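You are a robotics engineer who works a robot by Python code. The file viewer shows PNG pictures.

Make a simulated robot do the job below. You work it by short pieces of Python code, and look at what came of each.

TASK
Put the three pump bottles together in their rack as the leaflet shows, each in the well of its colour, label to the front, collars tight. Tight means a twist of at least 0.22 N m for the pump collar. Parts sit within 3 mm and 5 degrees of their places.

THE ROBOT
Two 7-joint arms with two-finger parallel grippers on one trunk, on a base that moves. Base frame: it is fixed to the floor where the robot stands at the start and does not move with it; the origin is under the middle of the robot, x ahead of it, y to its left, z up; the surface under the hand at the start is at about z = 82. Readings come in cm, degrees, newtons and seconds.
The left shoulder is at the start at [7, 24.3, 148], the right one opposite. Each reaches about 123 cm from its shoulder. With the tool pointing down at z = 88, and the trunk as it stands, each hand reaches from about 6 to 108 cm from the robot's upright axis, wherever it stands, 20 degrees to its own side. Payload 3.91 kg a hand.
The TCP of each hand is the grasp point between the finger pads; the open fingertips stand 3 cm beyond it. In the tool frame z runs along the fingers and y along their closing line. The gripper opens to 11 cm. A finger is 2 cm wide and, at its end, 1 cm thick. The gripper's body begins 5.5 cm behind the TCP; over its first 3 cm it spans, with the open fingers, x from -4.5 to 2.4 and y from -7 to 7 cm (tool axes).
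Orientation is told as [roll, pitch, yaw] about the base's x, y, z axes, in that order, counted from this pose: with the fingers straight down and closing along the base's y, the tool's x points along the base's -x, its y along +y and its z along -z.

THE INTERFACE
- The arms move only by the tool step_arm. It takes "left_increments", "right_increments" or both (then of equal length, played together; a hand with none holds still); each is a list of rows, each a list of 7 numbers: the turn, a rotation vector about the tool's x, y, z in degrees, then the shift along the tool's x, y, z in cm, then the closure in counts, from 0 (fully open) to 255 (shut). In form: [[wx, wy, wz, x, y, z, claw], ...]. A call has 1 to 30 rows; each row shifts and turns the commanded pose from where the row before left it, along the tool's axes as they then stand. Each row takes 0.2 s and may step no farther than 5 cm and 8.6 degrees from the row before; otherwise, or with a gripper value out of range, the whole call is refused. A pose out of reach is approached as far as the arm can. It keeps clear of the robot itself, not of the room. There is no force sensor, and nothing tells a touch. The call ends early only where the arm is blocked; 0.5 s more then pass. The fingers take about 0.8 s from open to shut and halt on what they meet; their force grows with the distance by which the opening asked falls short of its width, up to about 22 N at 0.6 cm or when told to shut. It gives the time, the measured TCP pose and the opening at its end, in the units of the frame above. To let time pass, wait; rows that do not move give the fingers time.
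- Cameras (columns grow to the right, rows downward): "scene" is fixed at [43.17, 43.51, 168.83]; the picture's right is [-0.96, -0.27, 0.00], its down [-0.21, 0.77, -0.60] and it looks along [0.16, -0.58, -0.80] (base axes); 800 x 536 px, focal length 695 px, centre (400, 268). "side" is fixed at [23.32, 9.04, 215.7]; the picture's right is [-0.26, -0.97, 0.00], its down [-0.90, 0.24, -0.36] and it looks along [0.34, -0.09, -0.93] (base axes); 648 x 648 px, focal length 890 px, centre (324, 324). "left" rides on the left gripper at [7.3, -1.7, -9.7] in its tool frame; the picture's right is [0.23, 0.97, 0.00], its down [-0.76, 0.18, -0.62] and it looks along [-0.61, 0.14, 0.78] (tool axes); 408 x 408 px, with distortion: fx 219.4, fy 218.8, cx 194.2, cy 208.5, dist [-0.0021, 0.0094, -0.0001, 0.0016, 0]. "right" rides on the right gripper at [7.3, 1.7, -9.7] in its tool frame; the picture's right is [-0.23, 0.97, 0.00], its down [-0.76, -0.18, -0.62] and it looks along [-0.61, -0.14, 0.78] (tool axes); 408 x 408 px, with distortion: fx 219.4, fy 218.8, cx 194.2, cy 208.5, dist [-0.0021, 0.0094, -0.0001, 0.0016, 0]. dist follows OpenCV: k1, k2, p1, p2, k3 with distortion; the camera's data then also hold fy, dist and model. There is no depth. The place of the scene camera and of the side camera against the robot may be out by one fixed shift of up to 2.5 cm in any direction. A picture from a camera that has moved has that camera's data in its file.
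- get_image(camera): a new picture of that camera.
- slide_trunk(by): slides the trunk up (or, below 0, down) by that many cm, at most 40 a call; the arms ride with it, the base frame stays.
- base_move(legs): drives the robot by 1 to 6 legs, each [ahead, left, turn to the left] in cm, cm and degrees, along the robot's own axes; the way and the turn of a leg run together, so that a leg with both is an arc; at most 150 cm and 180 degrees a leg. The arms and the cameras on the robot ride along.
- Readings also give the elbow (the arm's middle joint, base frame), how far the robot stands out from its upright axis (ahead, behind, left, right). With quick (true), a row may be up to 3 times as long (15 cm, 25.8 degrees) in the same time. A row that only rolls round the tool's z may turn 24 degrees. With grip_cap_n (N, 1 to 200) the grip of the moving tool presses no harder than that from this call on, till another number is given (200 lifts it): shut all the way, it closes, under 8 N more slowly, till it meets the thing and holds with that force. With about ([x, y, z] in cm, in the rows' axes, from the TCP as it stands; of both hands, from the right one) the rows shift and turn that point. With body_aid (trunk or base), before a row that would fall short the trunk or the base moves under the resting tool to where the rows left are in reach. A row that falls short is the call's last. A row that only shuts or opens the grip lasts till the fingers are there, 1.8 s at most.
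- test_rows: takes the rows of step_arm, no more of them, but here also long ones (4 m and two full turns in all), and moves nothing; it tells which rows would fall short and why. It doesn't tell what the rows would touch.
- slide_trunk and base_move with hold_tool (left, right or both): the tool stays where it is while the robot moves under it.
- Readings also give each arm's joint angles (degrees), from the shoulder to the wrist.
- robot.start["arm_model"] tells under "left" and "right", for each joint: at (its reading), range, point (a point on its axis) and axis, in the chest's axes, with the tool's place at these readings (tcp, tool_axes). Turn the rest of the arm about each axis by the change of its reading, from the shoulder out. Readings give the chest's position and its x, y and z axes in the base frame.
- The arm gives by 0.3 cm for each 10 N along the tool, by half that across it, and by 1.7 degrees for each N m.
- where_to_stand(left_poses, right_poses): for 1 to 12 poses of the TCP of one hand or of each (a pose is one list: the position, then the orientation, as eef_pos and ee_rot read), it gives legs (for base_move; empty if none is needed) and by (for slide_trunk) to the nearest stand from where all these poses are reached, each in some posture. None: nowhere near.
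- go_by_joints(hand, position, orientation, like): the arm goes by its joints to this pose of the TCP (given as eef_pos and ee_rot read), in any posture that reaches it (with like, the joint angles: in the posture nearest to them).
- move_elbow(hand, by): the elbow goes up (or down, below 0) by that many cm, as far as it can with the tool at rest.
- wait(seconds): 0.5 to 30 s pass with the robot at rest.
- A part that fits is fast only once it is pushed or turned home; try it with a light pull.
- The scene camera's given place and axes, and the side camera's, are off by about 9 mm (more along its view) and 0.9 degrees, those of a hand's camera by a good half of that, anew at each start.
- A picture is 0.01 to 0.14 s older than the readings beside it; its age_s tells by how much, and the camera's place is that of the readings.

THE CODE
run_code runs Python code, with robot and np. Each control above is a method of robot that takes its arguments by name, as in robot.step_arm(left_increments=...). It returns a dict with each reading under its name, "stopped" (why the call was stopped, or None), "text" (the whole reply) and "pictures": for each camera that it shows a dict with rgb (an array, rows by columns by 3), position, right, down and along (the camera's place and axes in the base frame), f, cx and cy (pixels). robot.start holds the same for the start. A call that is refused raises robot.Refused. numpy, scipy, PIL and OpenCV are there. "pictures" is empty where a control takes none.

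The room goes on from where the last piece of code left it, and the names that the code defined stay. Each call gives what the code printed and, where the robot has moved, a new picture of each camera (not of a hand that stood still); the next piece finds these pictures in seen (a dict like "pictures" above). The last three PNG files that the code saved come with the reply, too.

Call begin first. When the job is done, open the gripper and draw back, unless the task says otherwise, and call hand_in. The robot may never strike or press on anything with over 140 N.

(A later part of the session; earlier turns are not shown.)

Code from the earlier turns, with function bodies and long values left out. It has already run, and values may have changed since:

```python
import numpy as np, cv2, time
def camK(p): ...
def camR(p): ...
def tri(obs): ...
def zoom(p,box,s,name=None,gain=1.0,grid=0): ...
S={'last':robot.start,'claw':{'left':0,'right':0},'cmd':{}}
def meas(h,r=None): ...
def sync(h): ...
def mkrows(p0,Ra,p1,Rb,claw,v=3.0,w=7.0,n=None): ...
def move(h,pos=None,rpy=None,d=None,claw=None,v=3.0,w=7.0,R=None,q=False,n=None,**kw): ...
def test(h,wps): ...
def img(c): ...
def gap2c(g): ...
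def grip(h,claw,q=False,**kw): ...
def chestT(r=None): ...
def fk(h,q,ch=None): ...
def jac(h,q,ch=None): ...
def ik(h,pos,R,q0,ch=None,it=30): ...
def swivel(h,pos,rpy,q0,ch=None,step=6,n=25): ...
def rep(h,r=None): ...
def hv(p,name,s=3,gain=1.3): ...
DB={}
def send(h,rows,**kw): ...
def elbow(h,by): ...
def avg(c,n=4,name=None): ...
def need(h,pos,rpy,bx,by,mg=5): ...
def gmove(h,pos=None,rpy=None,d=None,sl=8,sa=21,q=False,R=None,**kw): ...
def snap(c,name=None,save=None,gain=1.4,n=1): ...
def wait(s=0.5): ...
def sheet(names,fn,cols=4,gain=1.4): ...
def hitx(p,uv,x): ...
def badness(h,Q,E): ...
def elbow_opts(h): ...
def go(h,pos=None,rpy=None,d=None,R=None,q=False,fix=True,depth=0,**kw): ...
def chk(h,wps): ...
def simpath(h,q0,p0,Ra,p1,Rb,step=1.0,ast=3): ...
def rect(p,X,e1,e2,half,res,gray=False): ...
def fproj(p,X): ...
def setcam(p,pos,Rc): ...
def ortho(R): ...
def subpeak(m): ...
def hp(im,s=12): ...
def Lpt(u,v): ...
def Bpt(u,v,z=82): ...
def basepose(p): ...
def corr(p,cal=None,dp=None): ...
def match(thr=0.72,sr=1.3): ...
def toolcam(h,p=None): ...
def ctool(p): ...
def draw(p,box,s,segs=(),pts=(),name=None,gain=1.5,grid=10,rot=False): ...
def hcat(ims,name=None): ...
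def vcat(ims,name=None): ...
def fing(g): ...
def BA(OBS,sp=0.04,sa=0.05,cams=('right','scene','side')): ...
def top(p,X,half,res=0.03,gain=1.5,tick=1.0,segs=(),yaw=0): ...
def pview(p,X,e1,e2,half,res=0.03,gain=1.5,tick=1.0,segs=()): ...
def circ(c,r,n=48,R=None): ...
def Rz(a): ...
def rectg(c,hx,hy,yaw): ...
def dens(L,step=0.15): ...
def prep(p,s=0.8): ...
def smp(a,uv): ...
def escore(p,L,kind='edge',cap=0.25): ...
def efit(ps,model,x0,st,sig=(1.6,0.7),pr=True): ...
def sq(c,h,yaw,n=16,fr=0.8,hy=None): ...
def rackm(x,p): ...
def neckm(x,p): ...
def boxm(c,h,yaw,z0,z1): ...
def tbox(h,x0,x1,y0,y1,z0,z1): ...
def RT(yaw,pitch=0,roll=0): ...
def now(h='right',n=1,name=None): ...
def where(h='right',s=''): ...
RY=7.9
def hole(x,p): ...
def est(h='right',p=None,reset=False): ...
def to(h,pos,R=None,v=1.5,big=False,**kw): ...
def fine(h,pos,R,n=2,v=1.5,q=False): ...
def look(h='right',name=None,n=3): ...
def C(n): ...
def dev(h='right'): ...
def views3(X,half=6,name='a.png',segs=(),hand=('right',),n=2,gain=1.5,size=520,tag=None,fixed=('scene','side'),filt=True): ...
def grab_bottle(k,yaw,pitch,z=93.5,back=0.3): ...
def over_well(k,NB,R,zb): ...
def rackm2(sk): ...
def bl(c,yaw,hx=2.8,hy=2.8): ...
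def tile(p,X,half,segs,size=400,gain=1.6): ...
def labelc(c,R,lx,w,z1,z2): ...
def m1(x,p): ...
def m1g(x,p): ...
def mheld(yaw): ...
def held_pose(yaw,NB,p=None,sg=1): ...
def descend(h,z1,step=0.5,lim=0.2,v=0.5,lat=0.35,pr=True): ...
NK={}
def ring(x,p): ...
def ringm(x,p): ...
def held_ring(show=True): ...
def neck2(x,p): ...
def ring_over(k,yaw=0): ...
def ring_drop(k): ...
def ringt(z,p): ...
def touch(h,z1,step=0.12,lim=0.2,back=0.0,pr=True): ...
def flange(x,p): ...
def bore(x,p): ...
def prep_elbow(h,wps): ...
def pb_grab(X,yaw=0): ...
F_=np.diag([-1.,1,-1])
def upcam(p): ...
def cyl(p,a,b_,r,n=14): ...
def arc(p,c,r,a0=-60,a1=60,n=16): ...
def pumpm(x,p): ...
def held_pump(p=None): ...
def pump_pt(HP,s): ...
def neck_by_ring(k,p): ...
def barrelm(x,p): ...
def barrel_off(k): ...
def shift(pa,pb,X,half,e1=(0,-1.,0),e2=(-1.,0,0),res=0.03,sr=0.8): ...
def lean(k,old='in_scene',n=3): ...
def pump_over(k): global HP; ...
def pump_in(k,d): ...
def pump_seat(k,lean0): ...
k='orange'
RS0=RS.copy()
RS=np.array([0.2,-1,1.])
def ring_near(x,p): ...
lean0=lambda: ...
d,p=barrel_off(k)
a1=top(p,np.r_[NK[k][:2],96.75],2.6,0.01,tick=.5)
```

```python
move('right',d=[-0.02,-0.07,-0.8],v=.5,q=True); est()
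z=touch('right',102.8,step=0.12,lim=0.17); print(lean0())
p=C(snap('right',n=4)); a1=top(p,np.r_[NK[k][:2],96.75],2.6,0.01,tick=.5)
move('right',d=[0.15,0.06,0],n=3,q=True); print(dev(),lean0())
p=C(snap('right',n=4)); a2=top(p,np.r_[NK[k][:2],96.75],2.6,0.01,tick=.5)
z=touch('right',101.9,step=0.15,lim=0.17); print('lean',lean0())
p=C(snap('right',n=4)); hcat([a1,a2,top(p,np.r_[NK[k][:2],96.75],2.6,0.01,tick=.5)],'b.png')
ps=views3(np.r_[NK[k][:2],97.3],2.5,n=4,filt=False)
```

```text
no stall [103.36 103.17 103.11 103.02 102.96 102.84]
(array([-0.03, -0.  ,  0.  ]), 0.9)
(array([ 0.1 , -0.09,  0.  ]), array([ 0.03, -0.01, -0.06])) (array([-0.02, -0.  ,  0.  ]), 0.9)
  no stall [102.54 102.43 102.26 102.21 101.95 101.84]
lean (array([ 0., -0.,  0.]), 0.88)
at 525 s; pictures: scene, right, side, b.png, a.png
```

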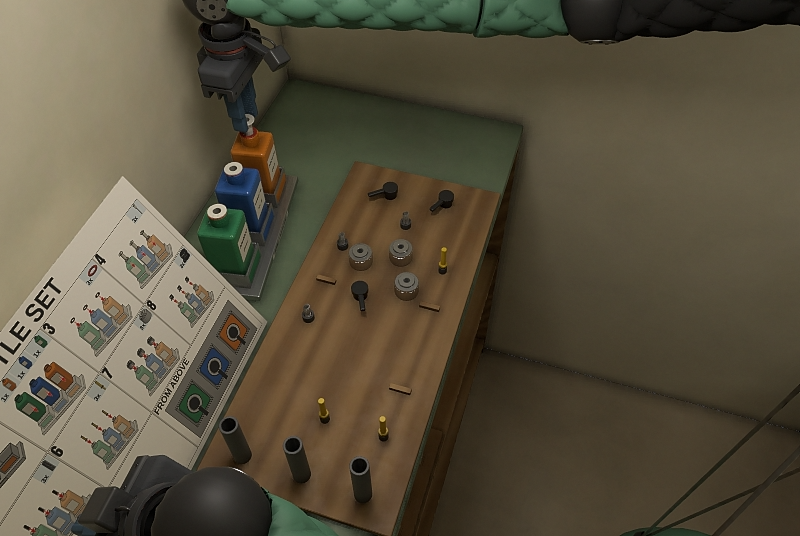

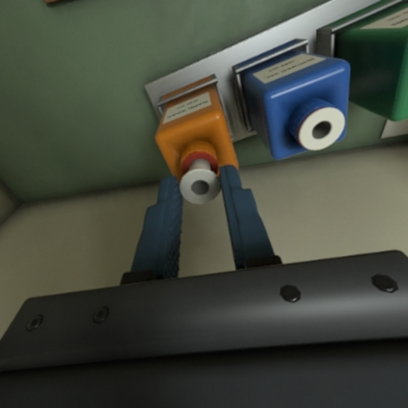

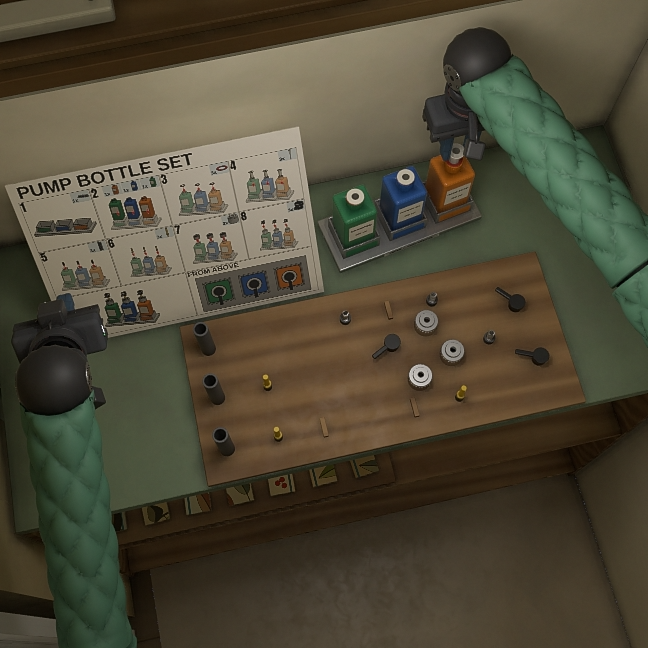

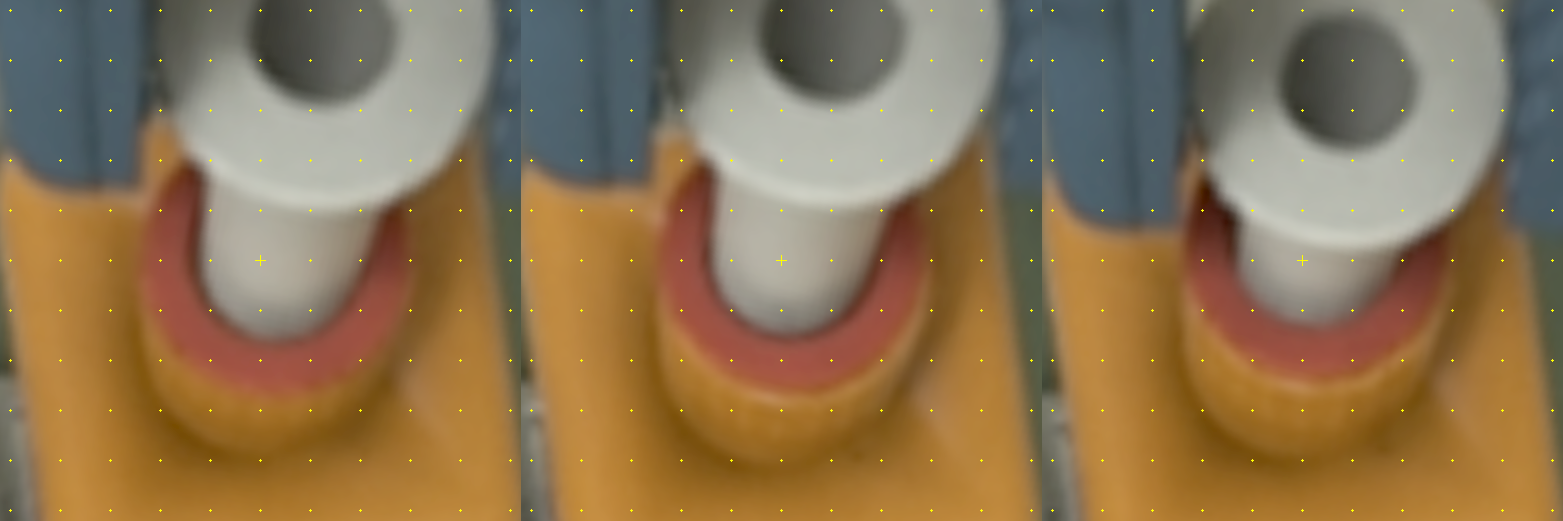

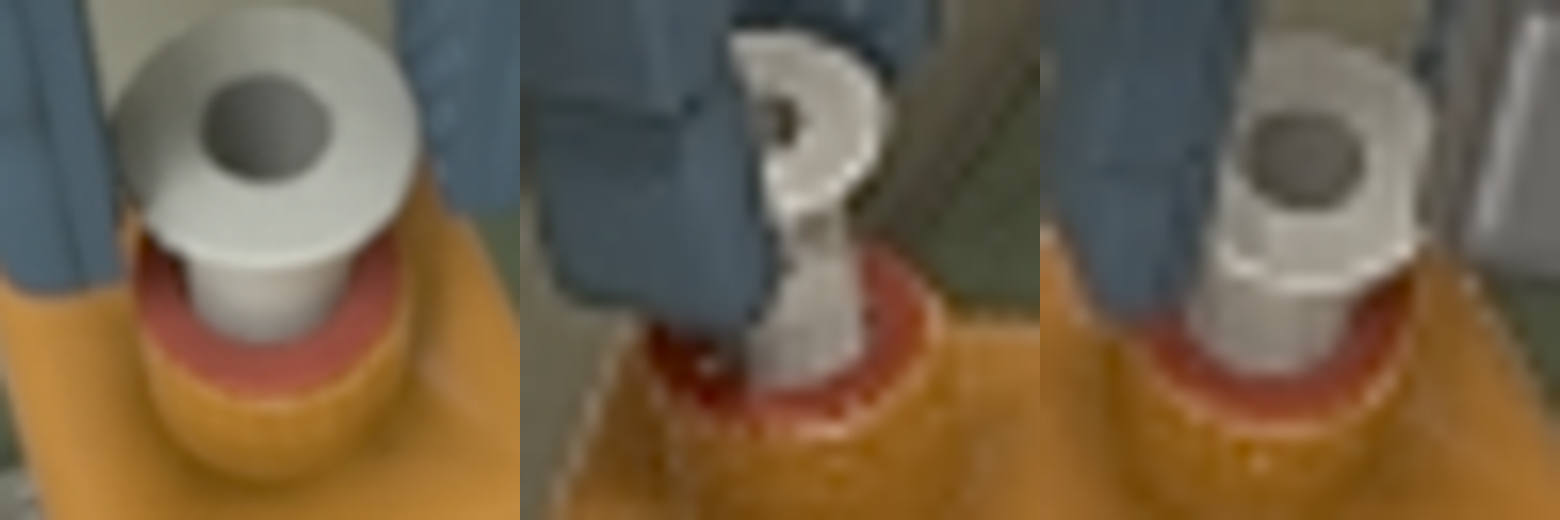

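```python
XO=pump_seat('orange',lean0); RS=RS0
SP=[tri([(C('scene2'),a),(C('side2'),b_)])[0] for a,b_ in(((307,308),(345,314)),((342,235),(433,295)),((405,214),(491,333)))]; print(SP)
go('right',[72,-10,102],[0,-20,0],q=True)
s=SP[0]
go('right',[s[0]-2,s[1],90.5],[0,-40,0],claw=gap2c(4)); est(); look('right','sp_a',n=5)
go('right',[s[0]-1,s[1]-1,91],[0,-20,50]); est(); look('right','sp_b',n=5)
go('right',[s[0],s[1],91],[0,0,0]); est(); look('right','sp_c',n=5)
hcat([tile(C(n),s-[0,0,1],2.5,[],size=520) for n in('sp_a','sp_b','sp_c')],'b.png')
```

```text
stall [101.6  101.28 101.09 100.92 100.45 100.36 100.04  99.74  99.73  99.72] [ 0.03 -0.09  0.39] [ 0. -0. -0.]
(array([ 0.03, -0.01,  0.  ]), 0.85)
lean (array([ 0.  , -0.01,  0.  ]), 0.88)
[ 89.38 -27.06  97.03] score 0.763
[ 0.05 -0.06  0.43]
[array([73.04, -5.18, 85.76]), array([ 72.52, -19.43,  85.95]), array([ 64.19, -26.28,  85.89])]
t=541.1 right pos [70.54 -5.29 90.75] rot [  0.5 -40.   -0.4] gap 4.05 | err [-0.5  -0.11  0.25] [ 0.4 -0.  -0.1] | j [13, 25, -35, 105, 3, -68, 41] elb [17, -34, 100]
t=543.1 right pos [71.68 -6.3  91.26] rot [ -0.1 -20.5  50.1] gap 4.05 | err [-0.36 -0.12  0.26] [ 0.3 -0.4  0.1] | j [29, 36, -46, 98, 47, -73, -9] elb [28, -43, 109]
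t=545.9 right pos [72.66 -5.28 91.32] rot [ 0.4 -0.2  0. ] gap 4.05 | err [-0.38 -0.1   0.32] [ 0.4 -0.2  0. ] | j [31, 26, -42, 91, 38, -98, 38] elb [31, -35, 107]
at 546 s; pictures: scene, right, side, a.png, b.png
```

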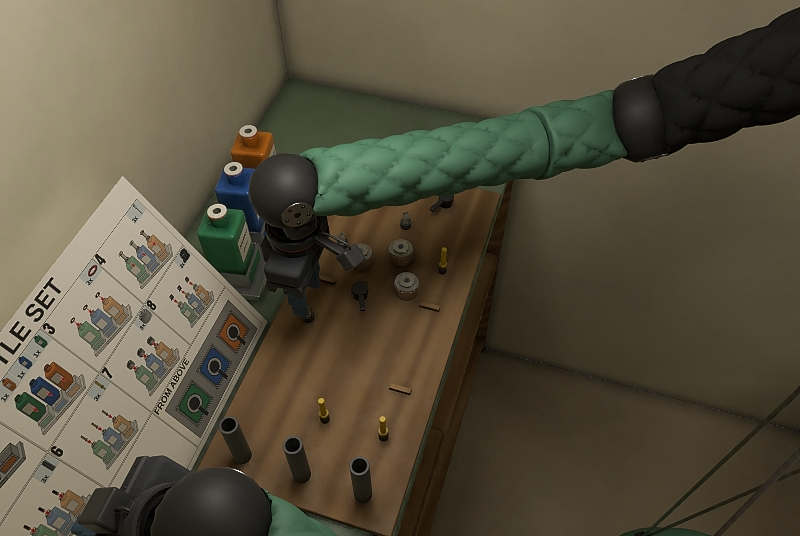

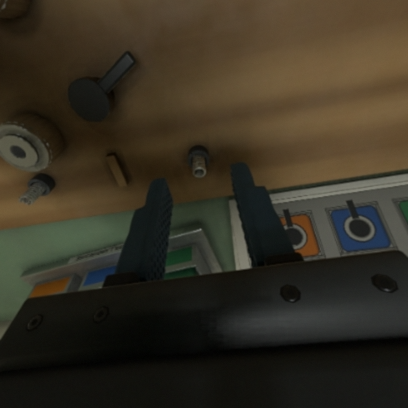

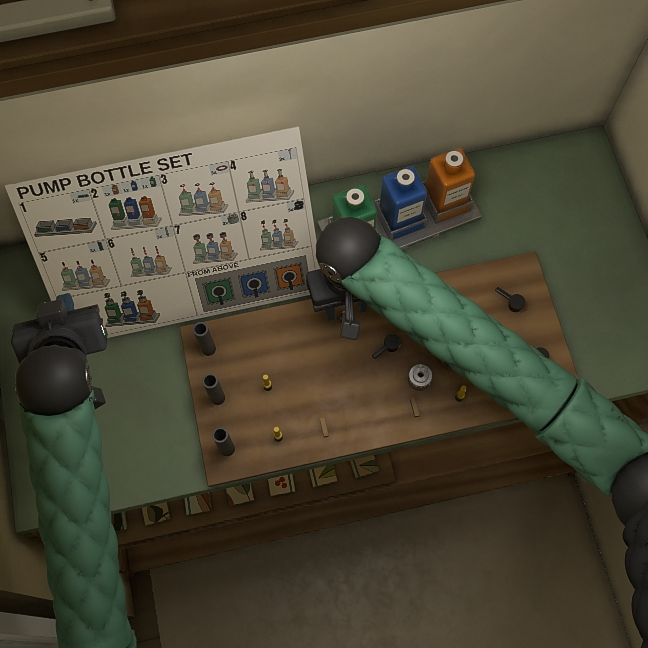

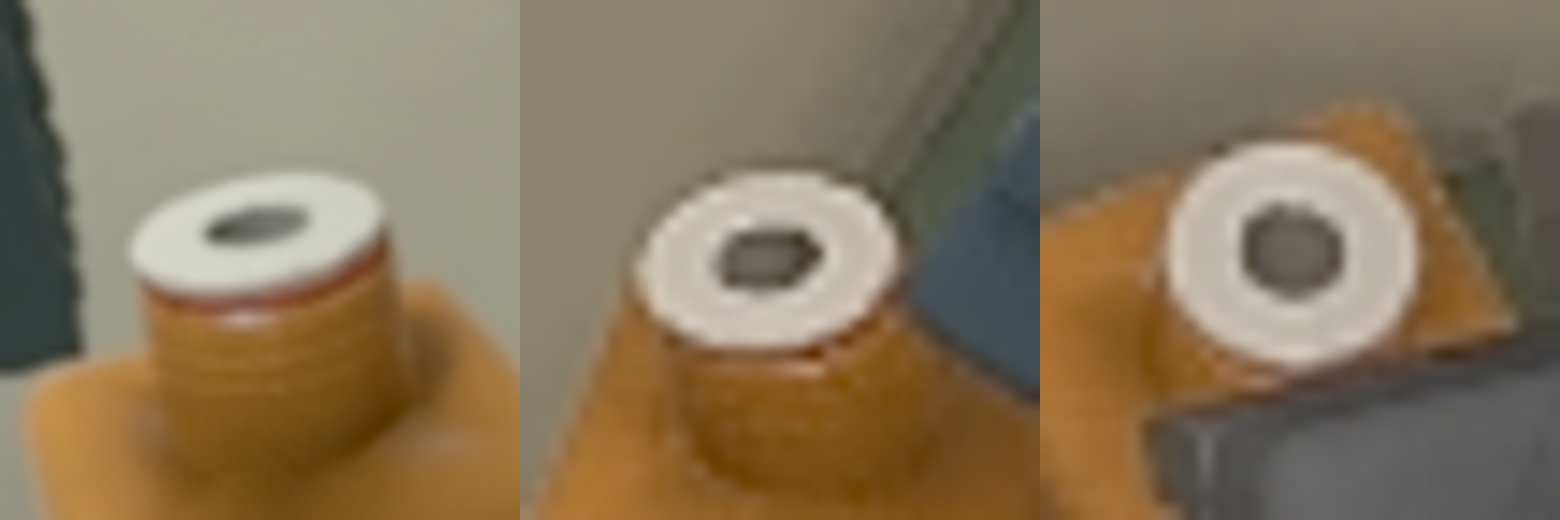

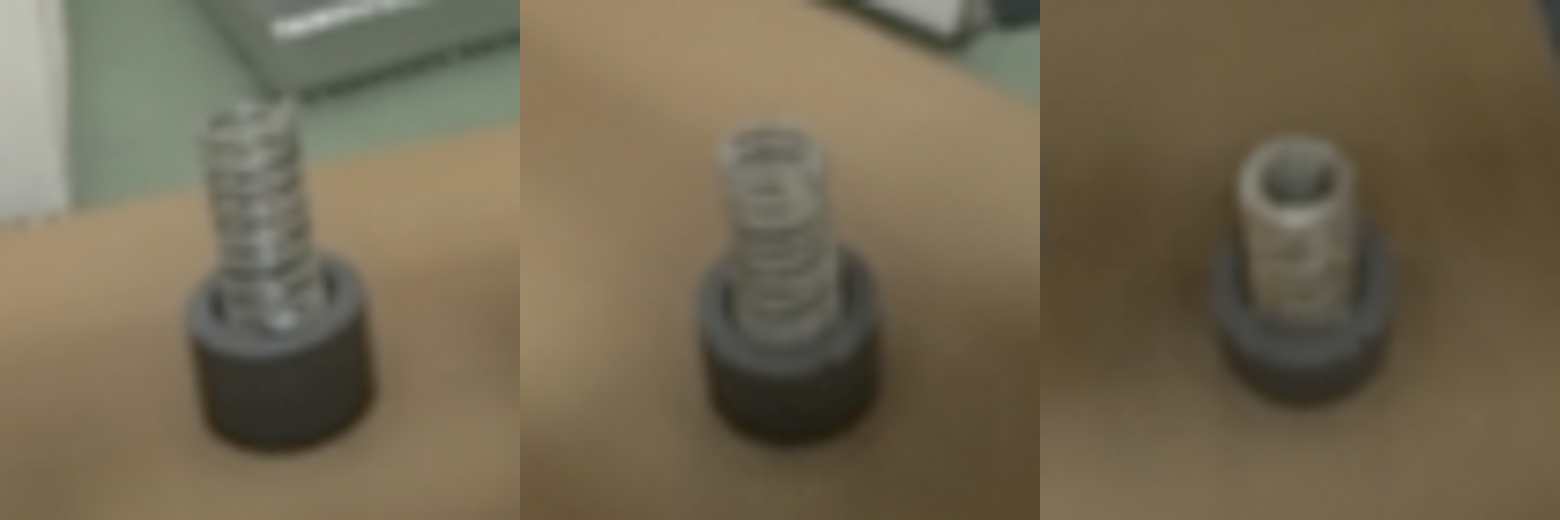

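```python
NK['orange'][:2]=[89.35,-27.04]
vs=[C(n) for n in('sp_a','sp_b','sp_c')]
def cupm(x,p): return [(L,'edge') for L in cyl(p,[x[0],x[1],83.1],[x[0],x[1],x[2]],x[3],8)]+[(arc(p,[x[0],x[1],x[4]],x[3],-80,80),'edge')]+[(arc(p,x[:3],x[5],-100,100),'edge')]
CU=efit(vs,cupm,[s[0],s[1],84.05,.85,83.03,.55],[.05,.05,.05,.03,.05,.03])
def sprm(x,p): return [(circ(x[:3],x[3]-.07),'ridge')]+[(L,'edge') for L in cyl(p,[x[4],x[5],84.3],[x[0],x[1],x[2]],x[3],12)]
SM=efit(vs,sprm,[CU[0],CU[1],86.05,.47,CU[0],CU[1]],[.05,.05,.08,.02,.04,.04])
vcat([hcat([tile(p,np.r_[CU[:2],84.7],2.2,[L for L,k in cupm(CU,p)+sprm(SM,p)],size=500) for p in vs]),hcat([pview(p,np.r_[CU[:2],84.7],camR(p)[0]*[1,1,0]*0+np.cross(np.r_[CU[:2]-p['position'][:2],0]/np.linalg.norm(CU[:2]-p['position'][:2]),[0,0,1]),[0,0,-1.],(2.5,2.5),0.01,tick=.5) for p in vs])],'a.png')
```

```text
[73.03 -5.25 83.76  0.87 83.21  0.18] score 2.152
[73.03 -5.24 86.2   0.48 73.06 -5.26] score 1.352
at 546 s; pictures: a.png
```

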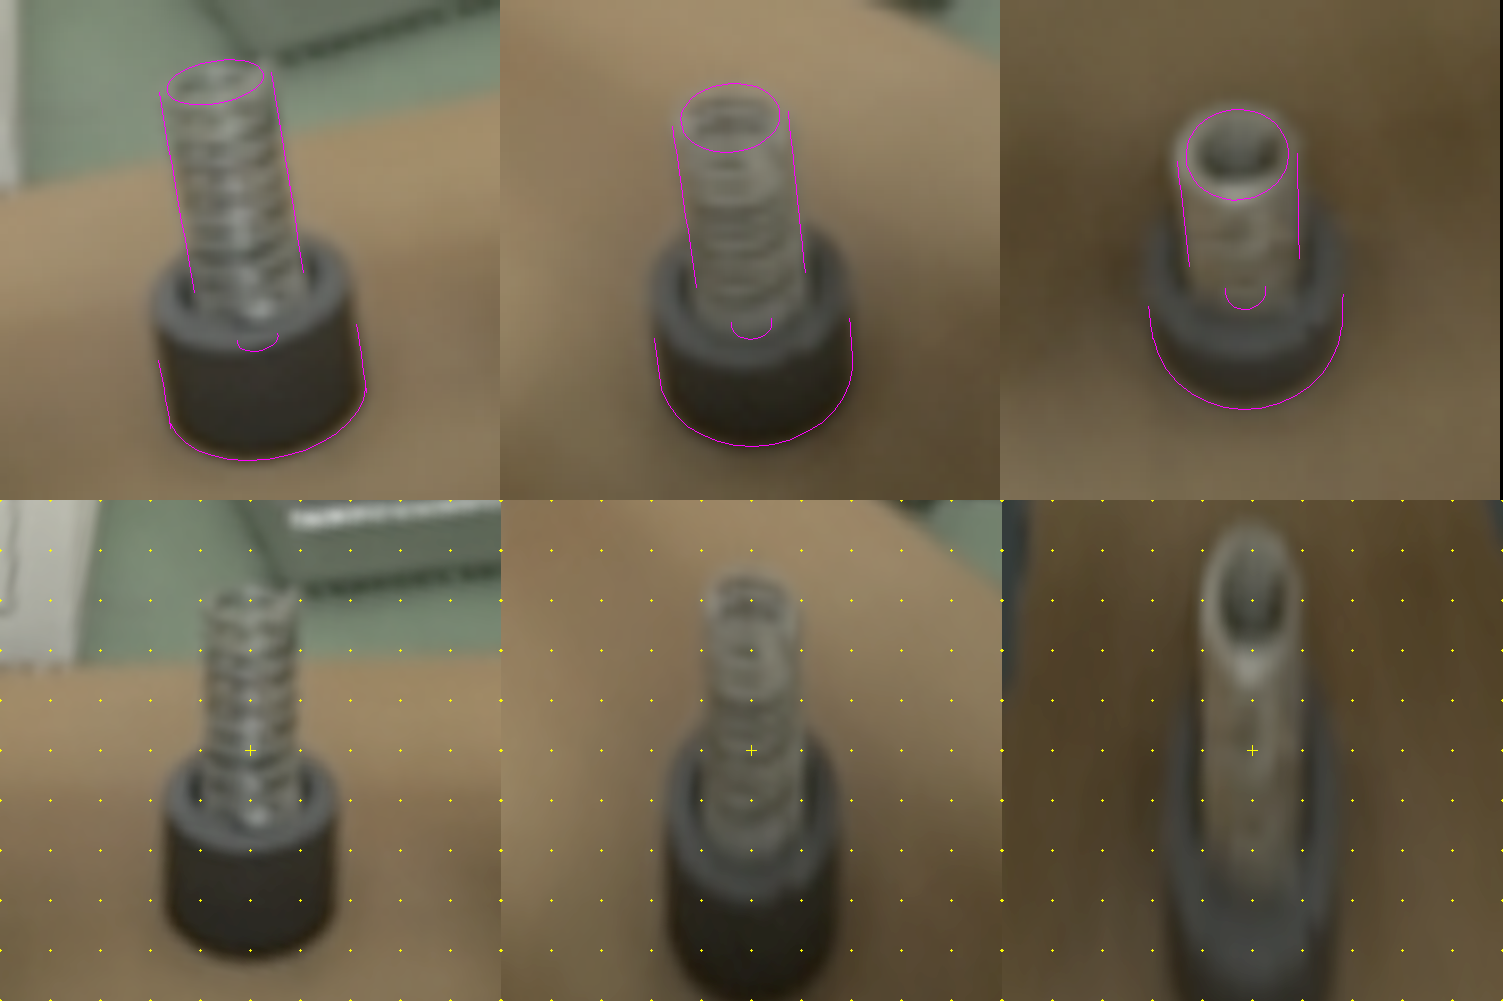

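```python
def spr_top(x,p): return [(circ(x[:3],.41),'ridge')]+[(L,'edge') for L in cyl(p,[x[0],x[1],84.5],[x[0],x[1],x[2]],.48,10)]+[(arc(p,[x[0],x[1],83.21],.87,-80,80),'edge')]
def spring_grab(X):
    R=RT(0); grip('right',gap2c(2.6),q=True)
    fine('right',[X[0],X[1],90.2],R); p=look(); x=efit([p],spr_top,[X[0],X[1],86.15],[.06,.06,0])
    fine('right',[x[0],x[1],88.25],R); p=look(); x2=efit([p],spr_top,x,[.04,.04,0])
    if np.abs(x2-x).max()>0.06: fine('right',[*((2*x2+x)/3)[:2],88.25],R); p=look(); x2=efit([p],spr_top,x,[.04,.04,0])
    t,Rt=p['tool']; print('spring in tool frame before',F_@Rt.T@(x2-t))
    grip('right',255,grip_cap_n=10); wait(.5); print('gap',S['last']['right_finger_gap'],dev())
    move('right',d=[0,0,.6],v=.3,q=True); move('right',d=[0,0,1.4],v=.7,q=True); print(dev()); move('right',d=[0,0,3],v=1.5,q=True); est()
    return F_@Rt.T@(x2-t)
def spr_held(x,p):
    a=np.array([x[0],x[1],x[2]]); b_=np.array([x[3],x[4],x[2]-x[5]])
    return [(circ(a,.41),'ridge'),(arc(p,b_,.48,-85,85),'edge')]+[(L,'edge') for L in cyl(p,a+(b_-a)*.55,b_,.48,8)]
s0=spring_grab([73.03,-5.25])
u=upcam(snap('right',n=6)); SH=efit([u],spr_held,[*s0,s0[0],s0[1],3.1],[.04,.04,0,0,.04,.1])
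t,Rt=est(); ps=views3(t-[0,0,4],2.6,n=5,segs=[t+(F_@np.array([SH[:3],[SH[3],SH[4],SH[2]-SH[5]]]).T).T@Rt.T])
tile(u,[0,0,-3.7],2.2,[L for L,k in spr_held(SH,u)],size=600).save('b.png')
```

```text
fine tool [73.02 -5.27 90.18] [ 0.01 -0.04  0.15] err [-0.01 -0.02 -0.02] [ 0.01 -0.04  0.15] off [-0.45 -0.02  0.2 ] j [31, 25, -42, 90, 38, -97, 38] elb [ 31. -34. 107.]
[72.9  -5.17 86.15] score 2.702
fine tool [72.88 -5.18 88.24] [ 0.04 -0.05  0.07] err [-0.02 -0.01 -0.01] [ 0.04 -0.05  0.07] off [-0.46 -0.03  0.19] j [30, 25, -43, 88, 37, -95, 37] elb [ 31. -34. 106.]
[72.96 -5.17 86.15] score 2.542
fine tool [72.97 -5.16 88.27] [-0.02 -0.03  0.09] err [0.03 0.02 0.02] [-0.02 -0.03  0.09] off [-0.44 -0.02  0.21] j [30, 25, -43, 88, 37, -95, 37] elb [ 31. -34. 106.]
[72.94 -5.2  86.15] score 2.5
spring in tool frame before [-0.03 -0.05 -2.12]
t=550.1 right pos [73.09 -5.27 88.37] rot [-0.2  0.1 -0.4] gap 0.97 | err [-0.32 -0.13  0.31] [ 0.3 -0.  -0.1] | j [30, 25, -43, 88, 37, -96, 38] elb [31, -34, 106]
gap 0.96 (array([ 0.07, -0.13,  0.05]), array([-0.11,  0.07, -0.58]))
(array([-0.05, -0.19, -0.02]), array([-0.26, -0.06, -0.55]))
[ 0.02  0.03 -2.12 -0.03  0.04  2.86] score 1.027
at 553 s; pictures: scene, right, side, a.png, b.png
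```

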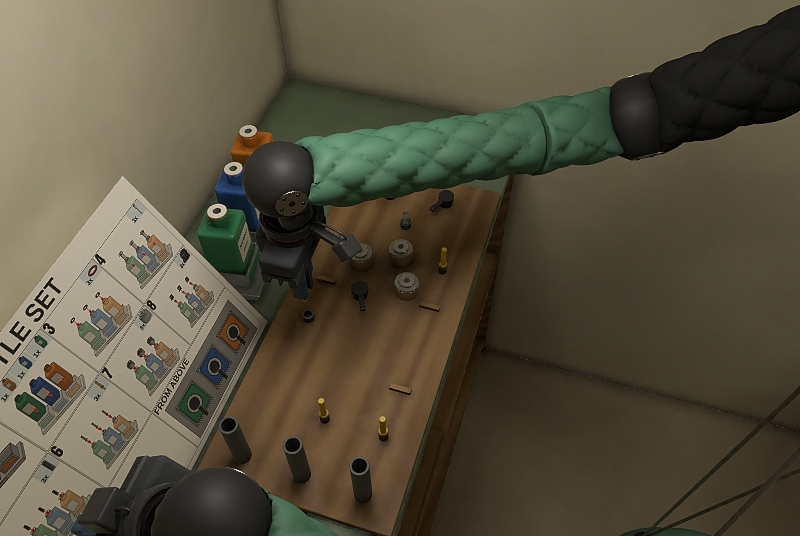

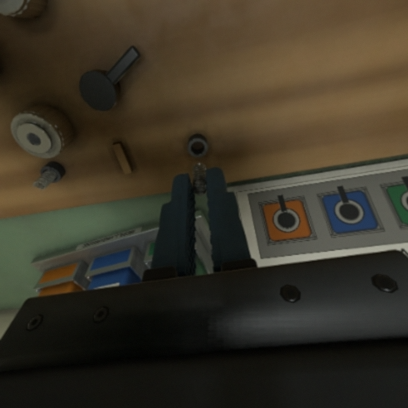

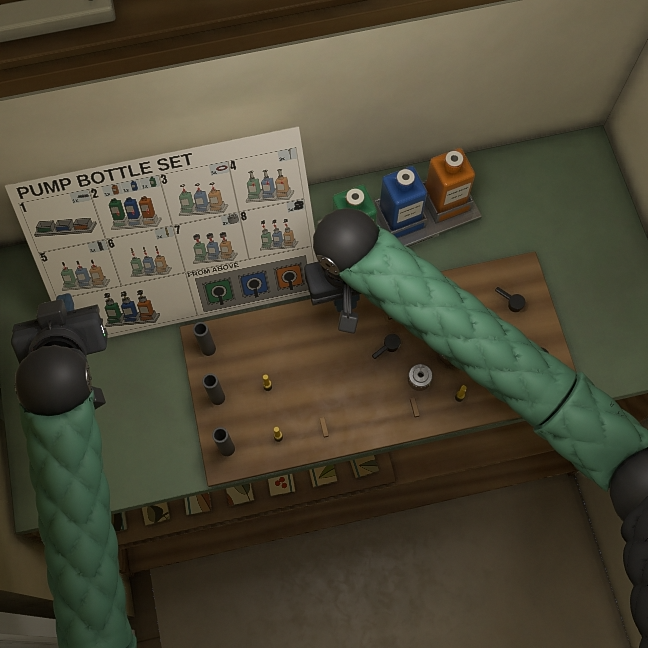

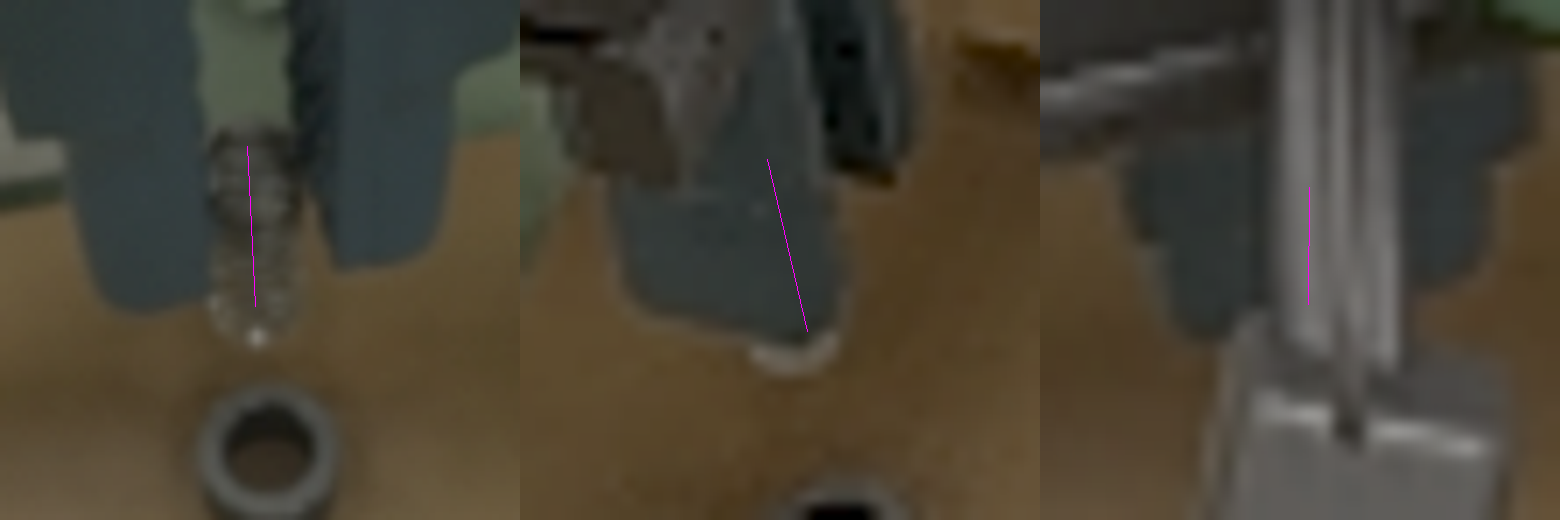

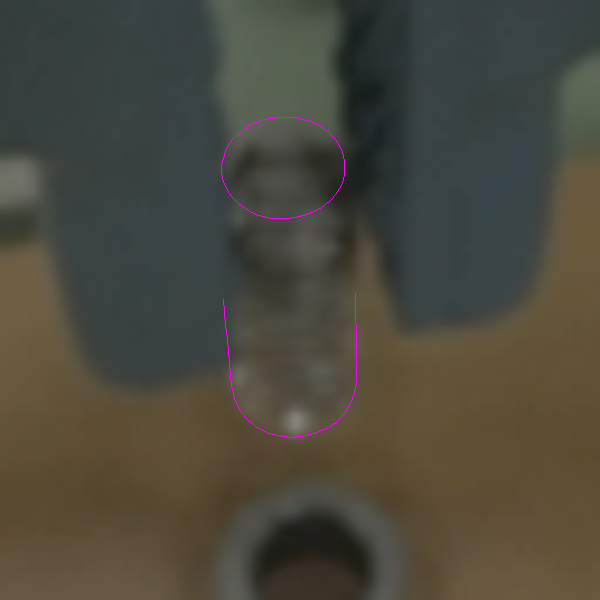

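```python
ZB=97.05
def flm(x,p): return [(circ(x[:3],.53),'edge'),(arc(p,x[:3]-[0,0,.12],1.35,-120,120,30),'edge')]
def fl_near(x,p): return [(arc(p,x[:3],.53,-70,70),'edge'),(arc(p,x[:3]-[0,0,.12],1.35,-120,120,30),'edge')]
def spring_fit(s0,p=None):
    u=upcam(p or snap('right',n=6)); SH=efit([u],spr_held,[*s0,s0[0]+.05,s0[1],3.08],[.03,.03,0,.04,.03,0]); return F_@np.array([SH[3],SH[4],SH[2]-SH[5]]),SH,u
def spring_over(k,s0):
    R=RT(0); n=np.r_[NK[k][:2],ZB]
    go('right',[n[0]-8,n[1],105.5],R=R,v=2.5,q=True); est()
    tip,SH,u=spring_fit(s0)
    to('right',n+[0,0,3.0]-R@tip,R,v=2,big=True); fine('right',n+[0,0,2.8]-R@tip,R)
    p=look(n=5); x=efit([p],flm,n,[.06,.06,0]); x1=efit([p],fl_near,x,[.04,.04,0]); print('bore-NK',x-n,'near bias',x1-x)
    tip,SH,u=spring_fit(s0,p); a0=tile(u,[0,0,-4.5],2.4,[L for L,k_ in spr_held(SH,u)],size=520)
    fine('right',x+[0,0,.35]-R@tip,R)
    p=look(n=5); t,Rt=p['tool']; x2=efit([p],fl_near,x1,[.04,.04,0])-(x1-x); d=x2-(t+Rt@tip); print('bore-tip',d)
    hcat([a0,top(p,x2,1.7,0.0065,tick=.5,segs=[arc(p,t+Rt@tip,.48,-90,90)])],'b.png')
    return tip,d,x1-x
tip,d,nb=spring_over('green',s0)
```

```text
[-0.03  0.03 -2.12  0.1  -0.    3.08] score 1.903
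fine tool [ 86.86 -10.49 105.08] [-0.02  0.12  0.03] err [-0.05 -0.02  0.03] [-0.02  0.12  0.03] off [-0.41 -0.07  0.29] j [47, 24, -40, 78, 44, -104, 30] elb [ 42. -33. 116.]
[ 87.17 -10.48  97.05] score 1.692
[ 87.16 -10.48  97.05] score 1.75
bore-NK [ 0.16 -0.01  0.  ] near bias [-0.01  0.    0.  ]
[-0.03  0.05 -2.12 -0.12 -0.05  3.08] score 1.413
fine tool [ 87.25 -10.37 102.67] [ 0.04 -0.18 -0.02] err [-0.04  0.06  0.06] [ 0.04 -0.18 -0.02] off [-0.45 -0.01  0.27] j [46, 23, -41, 76, 44, -101, 30] elb [ 42. -33. 115.]
[ 87.08 -10.55  97.05] score 1.615
bore-tip [-0.05 -0.14 -0.41]
at 559 s; pictures: scene, right, side, b.png
```

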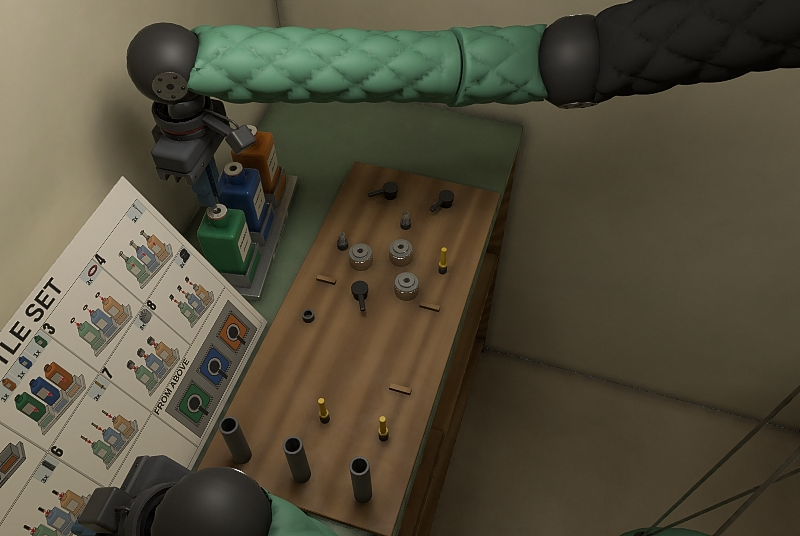

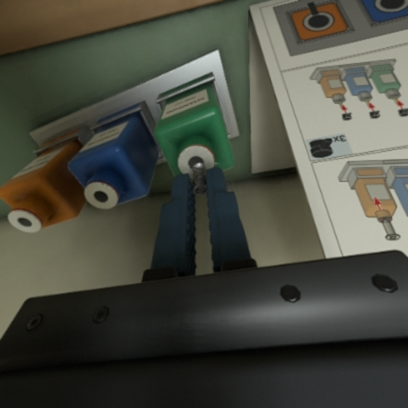

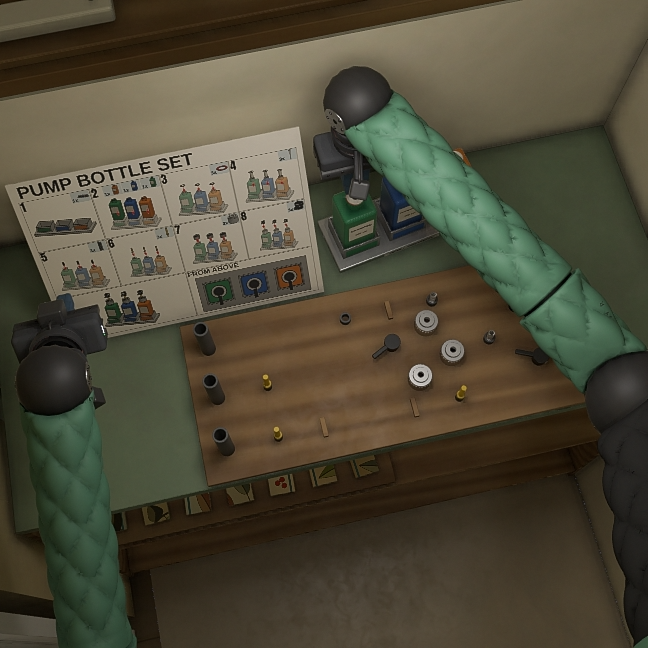

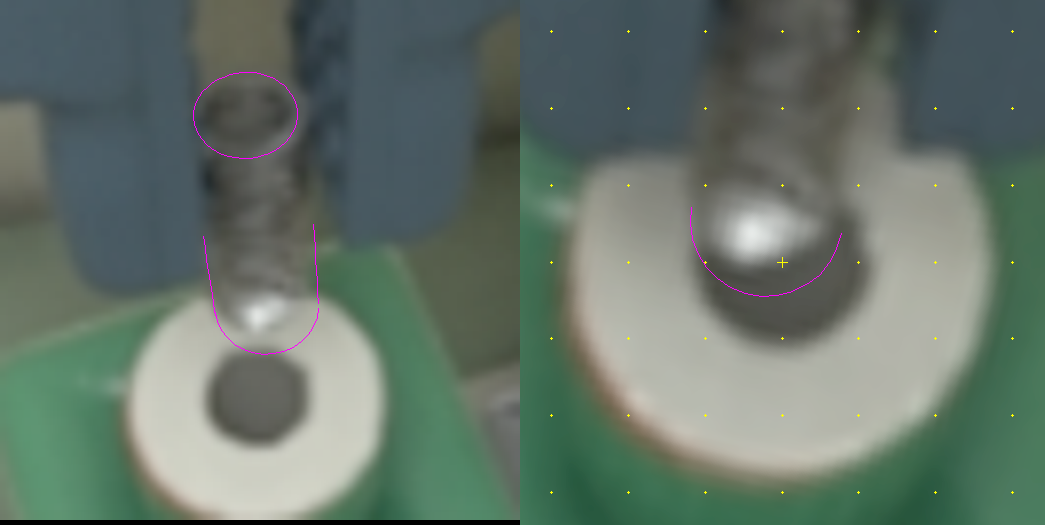

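```python
tip=F_@np.array([0.08,0.0,-5.2])
def bore_off(k,tip,name='b.png',r=.48):
    p=look(n=5); t,Rt=p['tool']; c=t+Rt@tip; x2=efit([p],fl_near,np.r_[c[:2],ZB],[.06,.06,0],pr=False); d=x2-c; print('bore',x2,'bore-tip',d)
    return d,top(p,x2,1.5,0.006,tick=0,segs=[arc(p,c,r,-90,90)])
move('right',d=[-0.25,-0.16,0],q=True); d,a1=bore_off('green',tip)
move('right',d=[d[0],d[1],-0.2],q=True); d,a2=bore_off('green',tip)
hcat([a1,a2],'b.png')
```

```text
bore [ 87.07 -10.51  97.05] bore-tip [-0.   -0.02 -0.4 ]
bore [ 87.   -10.48  97.05] bore-tip [-0.06  0.06 -0.18]
at 560 s; pictures: scene, side, b.png
```

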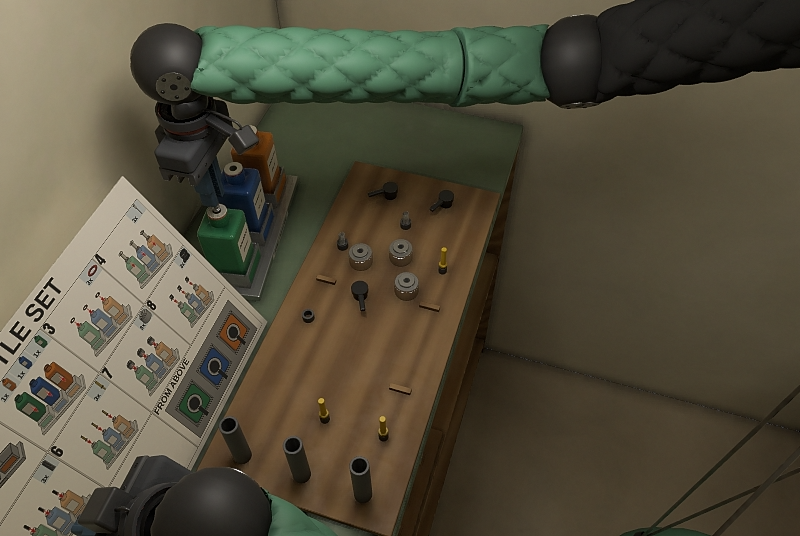

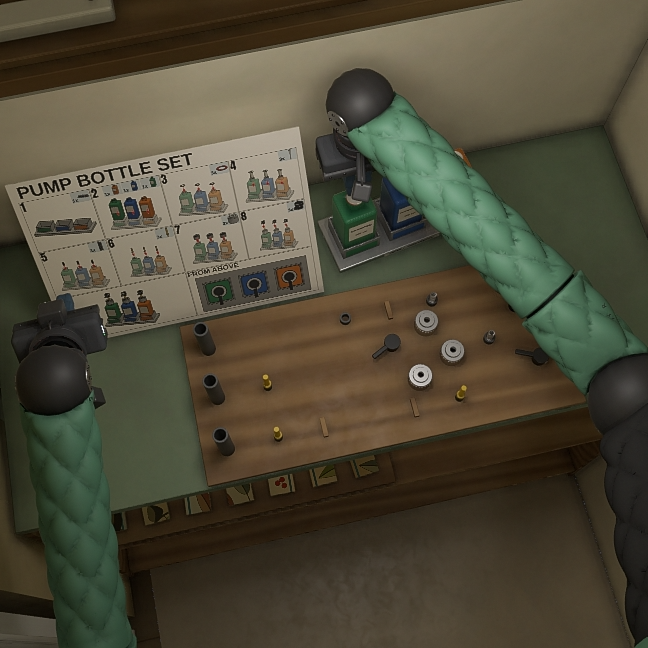

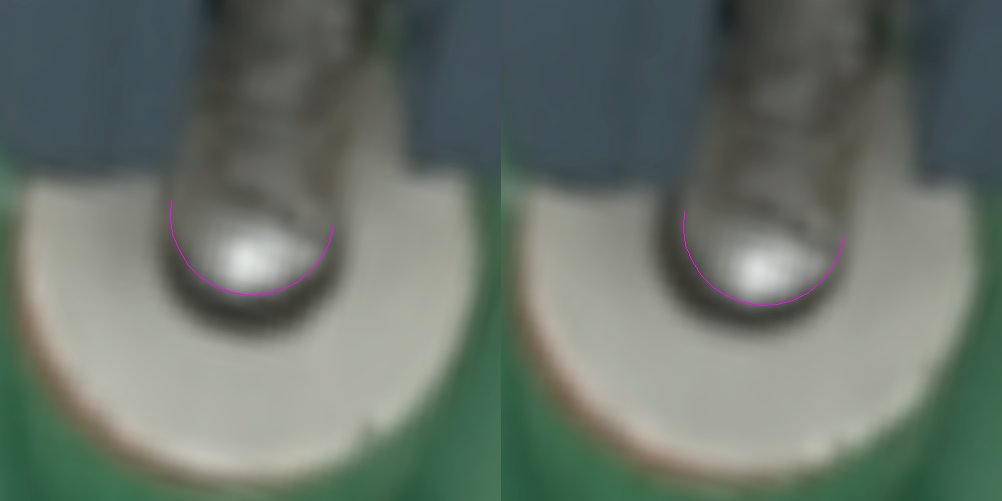

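```python
move('right',d=[-0.04,0.05,0],q=True); d,a1=bore_off('green',tip)
z=touch('right',101.5,step=0.12,lim=0.14)
p=C(snap('right',n=5)); a2=top(p,np.r_[NK['green'][:2],ZB],1.5,0.006,tick=0); hcat([a1,a2],'b.png')
print(S['last']['right_finger_gap'],shift(DB['ref_orange'],C(snap('scene',n=3)),NK['green']+Rz(RY)@[-2.3,2.3,-2.2],1.2))
```

```text
bore [ 86.99 -10.49  97.05] bore-tip [-0.02 -0.01 -0.2 ]
  stall [102.3  102.27 102.12 102.14] [-0.12  0.01  0.17] [0. 0. 0.]
0.96 (array([-0.02,  0.01,  0.  ]), 0.91)
at 564 s; pictures: scene, side, b.png
```

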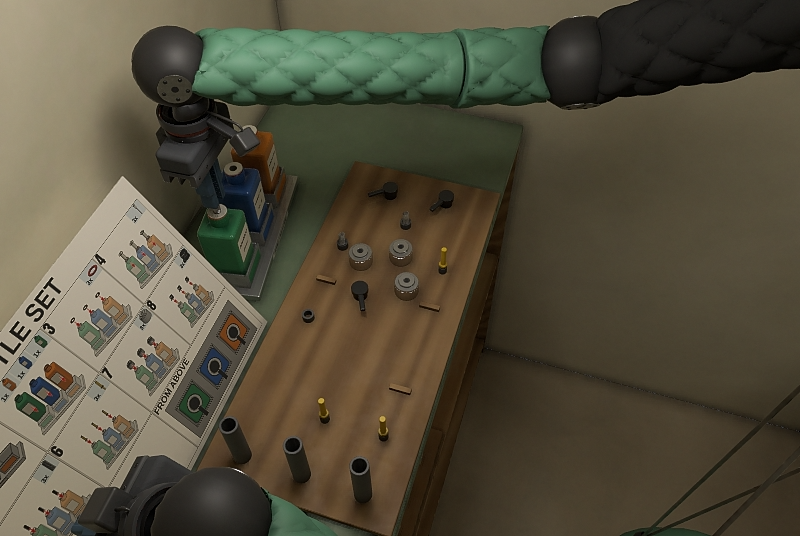

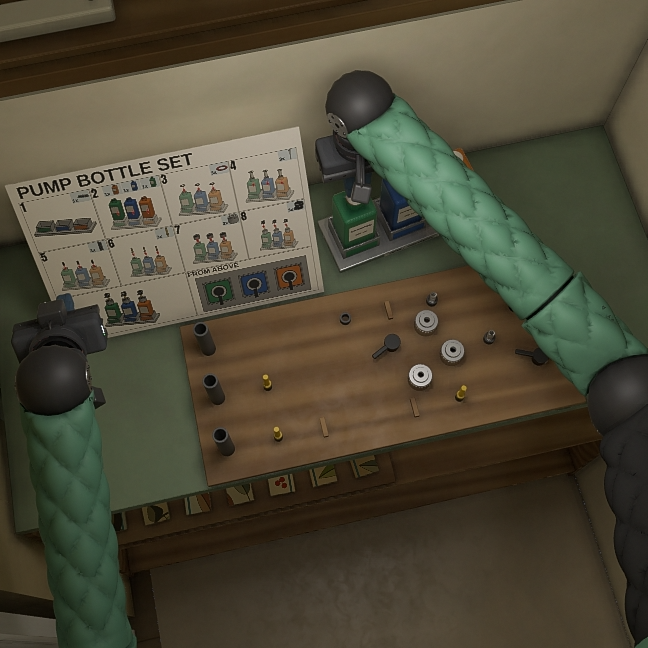

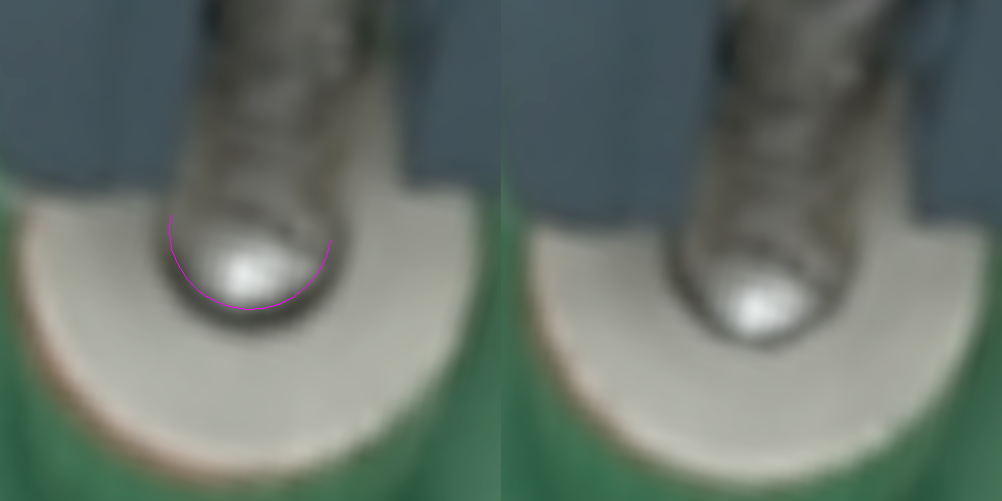

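```python
z=touch('right',100.35,step=0.15,lim=0.22)
p=C(snap('right',n=5)); a2=top(p,np.r_[NK['green'][:2],ZB],1.8,0.006,tick=0); a2.save('b.png')
u=upcam(p); print(efit([u],lambda x,p:[(circ(x[:3],.41),'ridge')],[0,0,-2.12],[.04,.04,0]))
ps=views3(np.r_[NK['green'][:2],97.3],2.5,n=4,filt=False)
```

```text
no stall [102.02 101.92 101.71 101.53 101.44 101.22 101.15 100.83 100.75 100.68 100.51 100.31]
[ 0.    0.03 -2.12] score 0.584
[ 0.    0.03 -2.12]
at 570 s; pictures: scene, right, side, b.png, a.png
```

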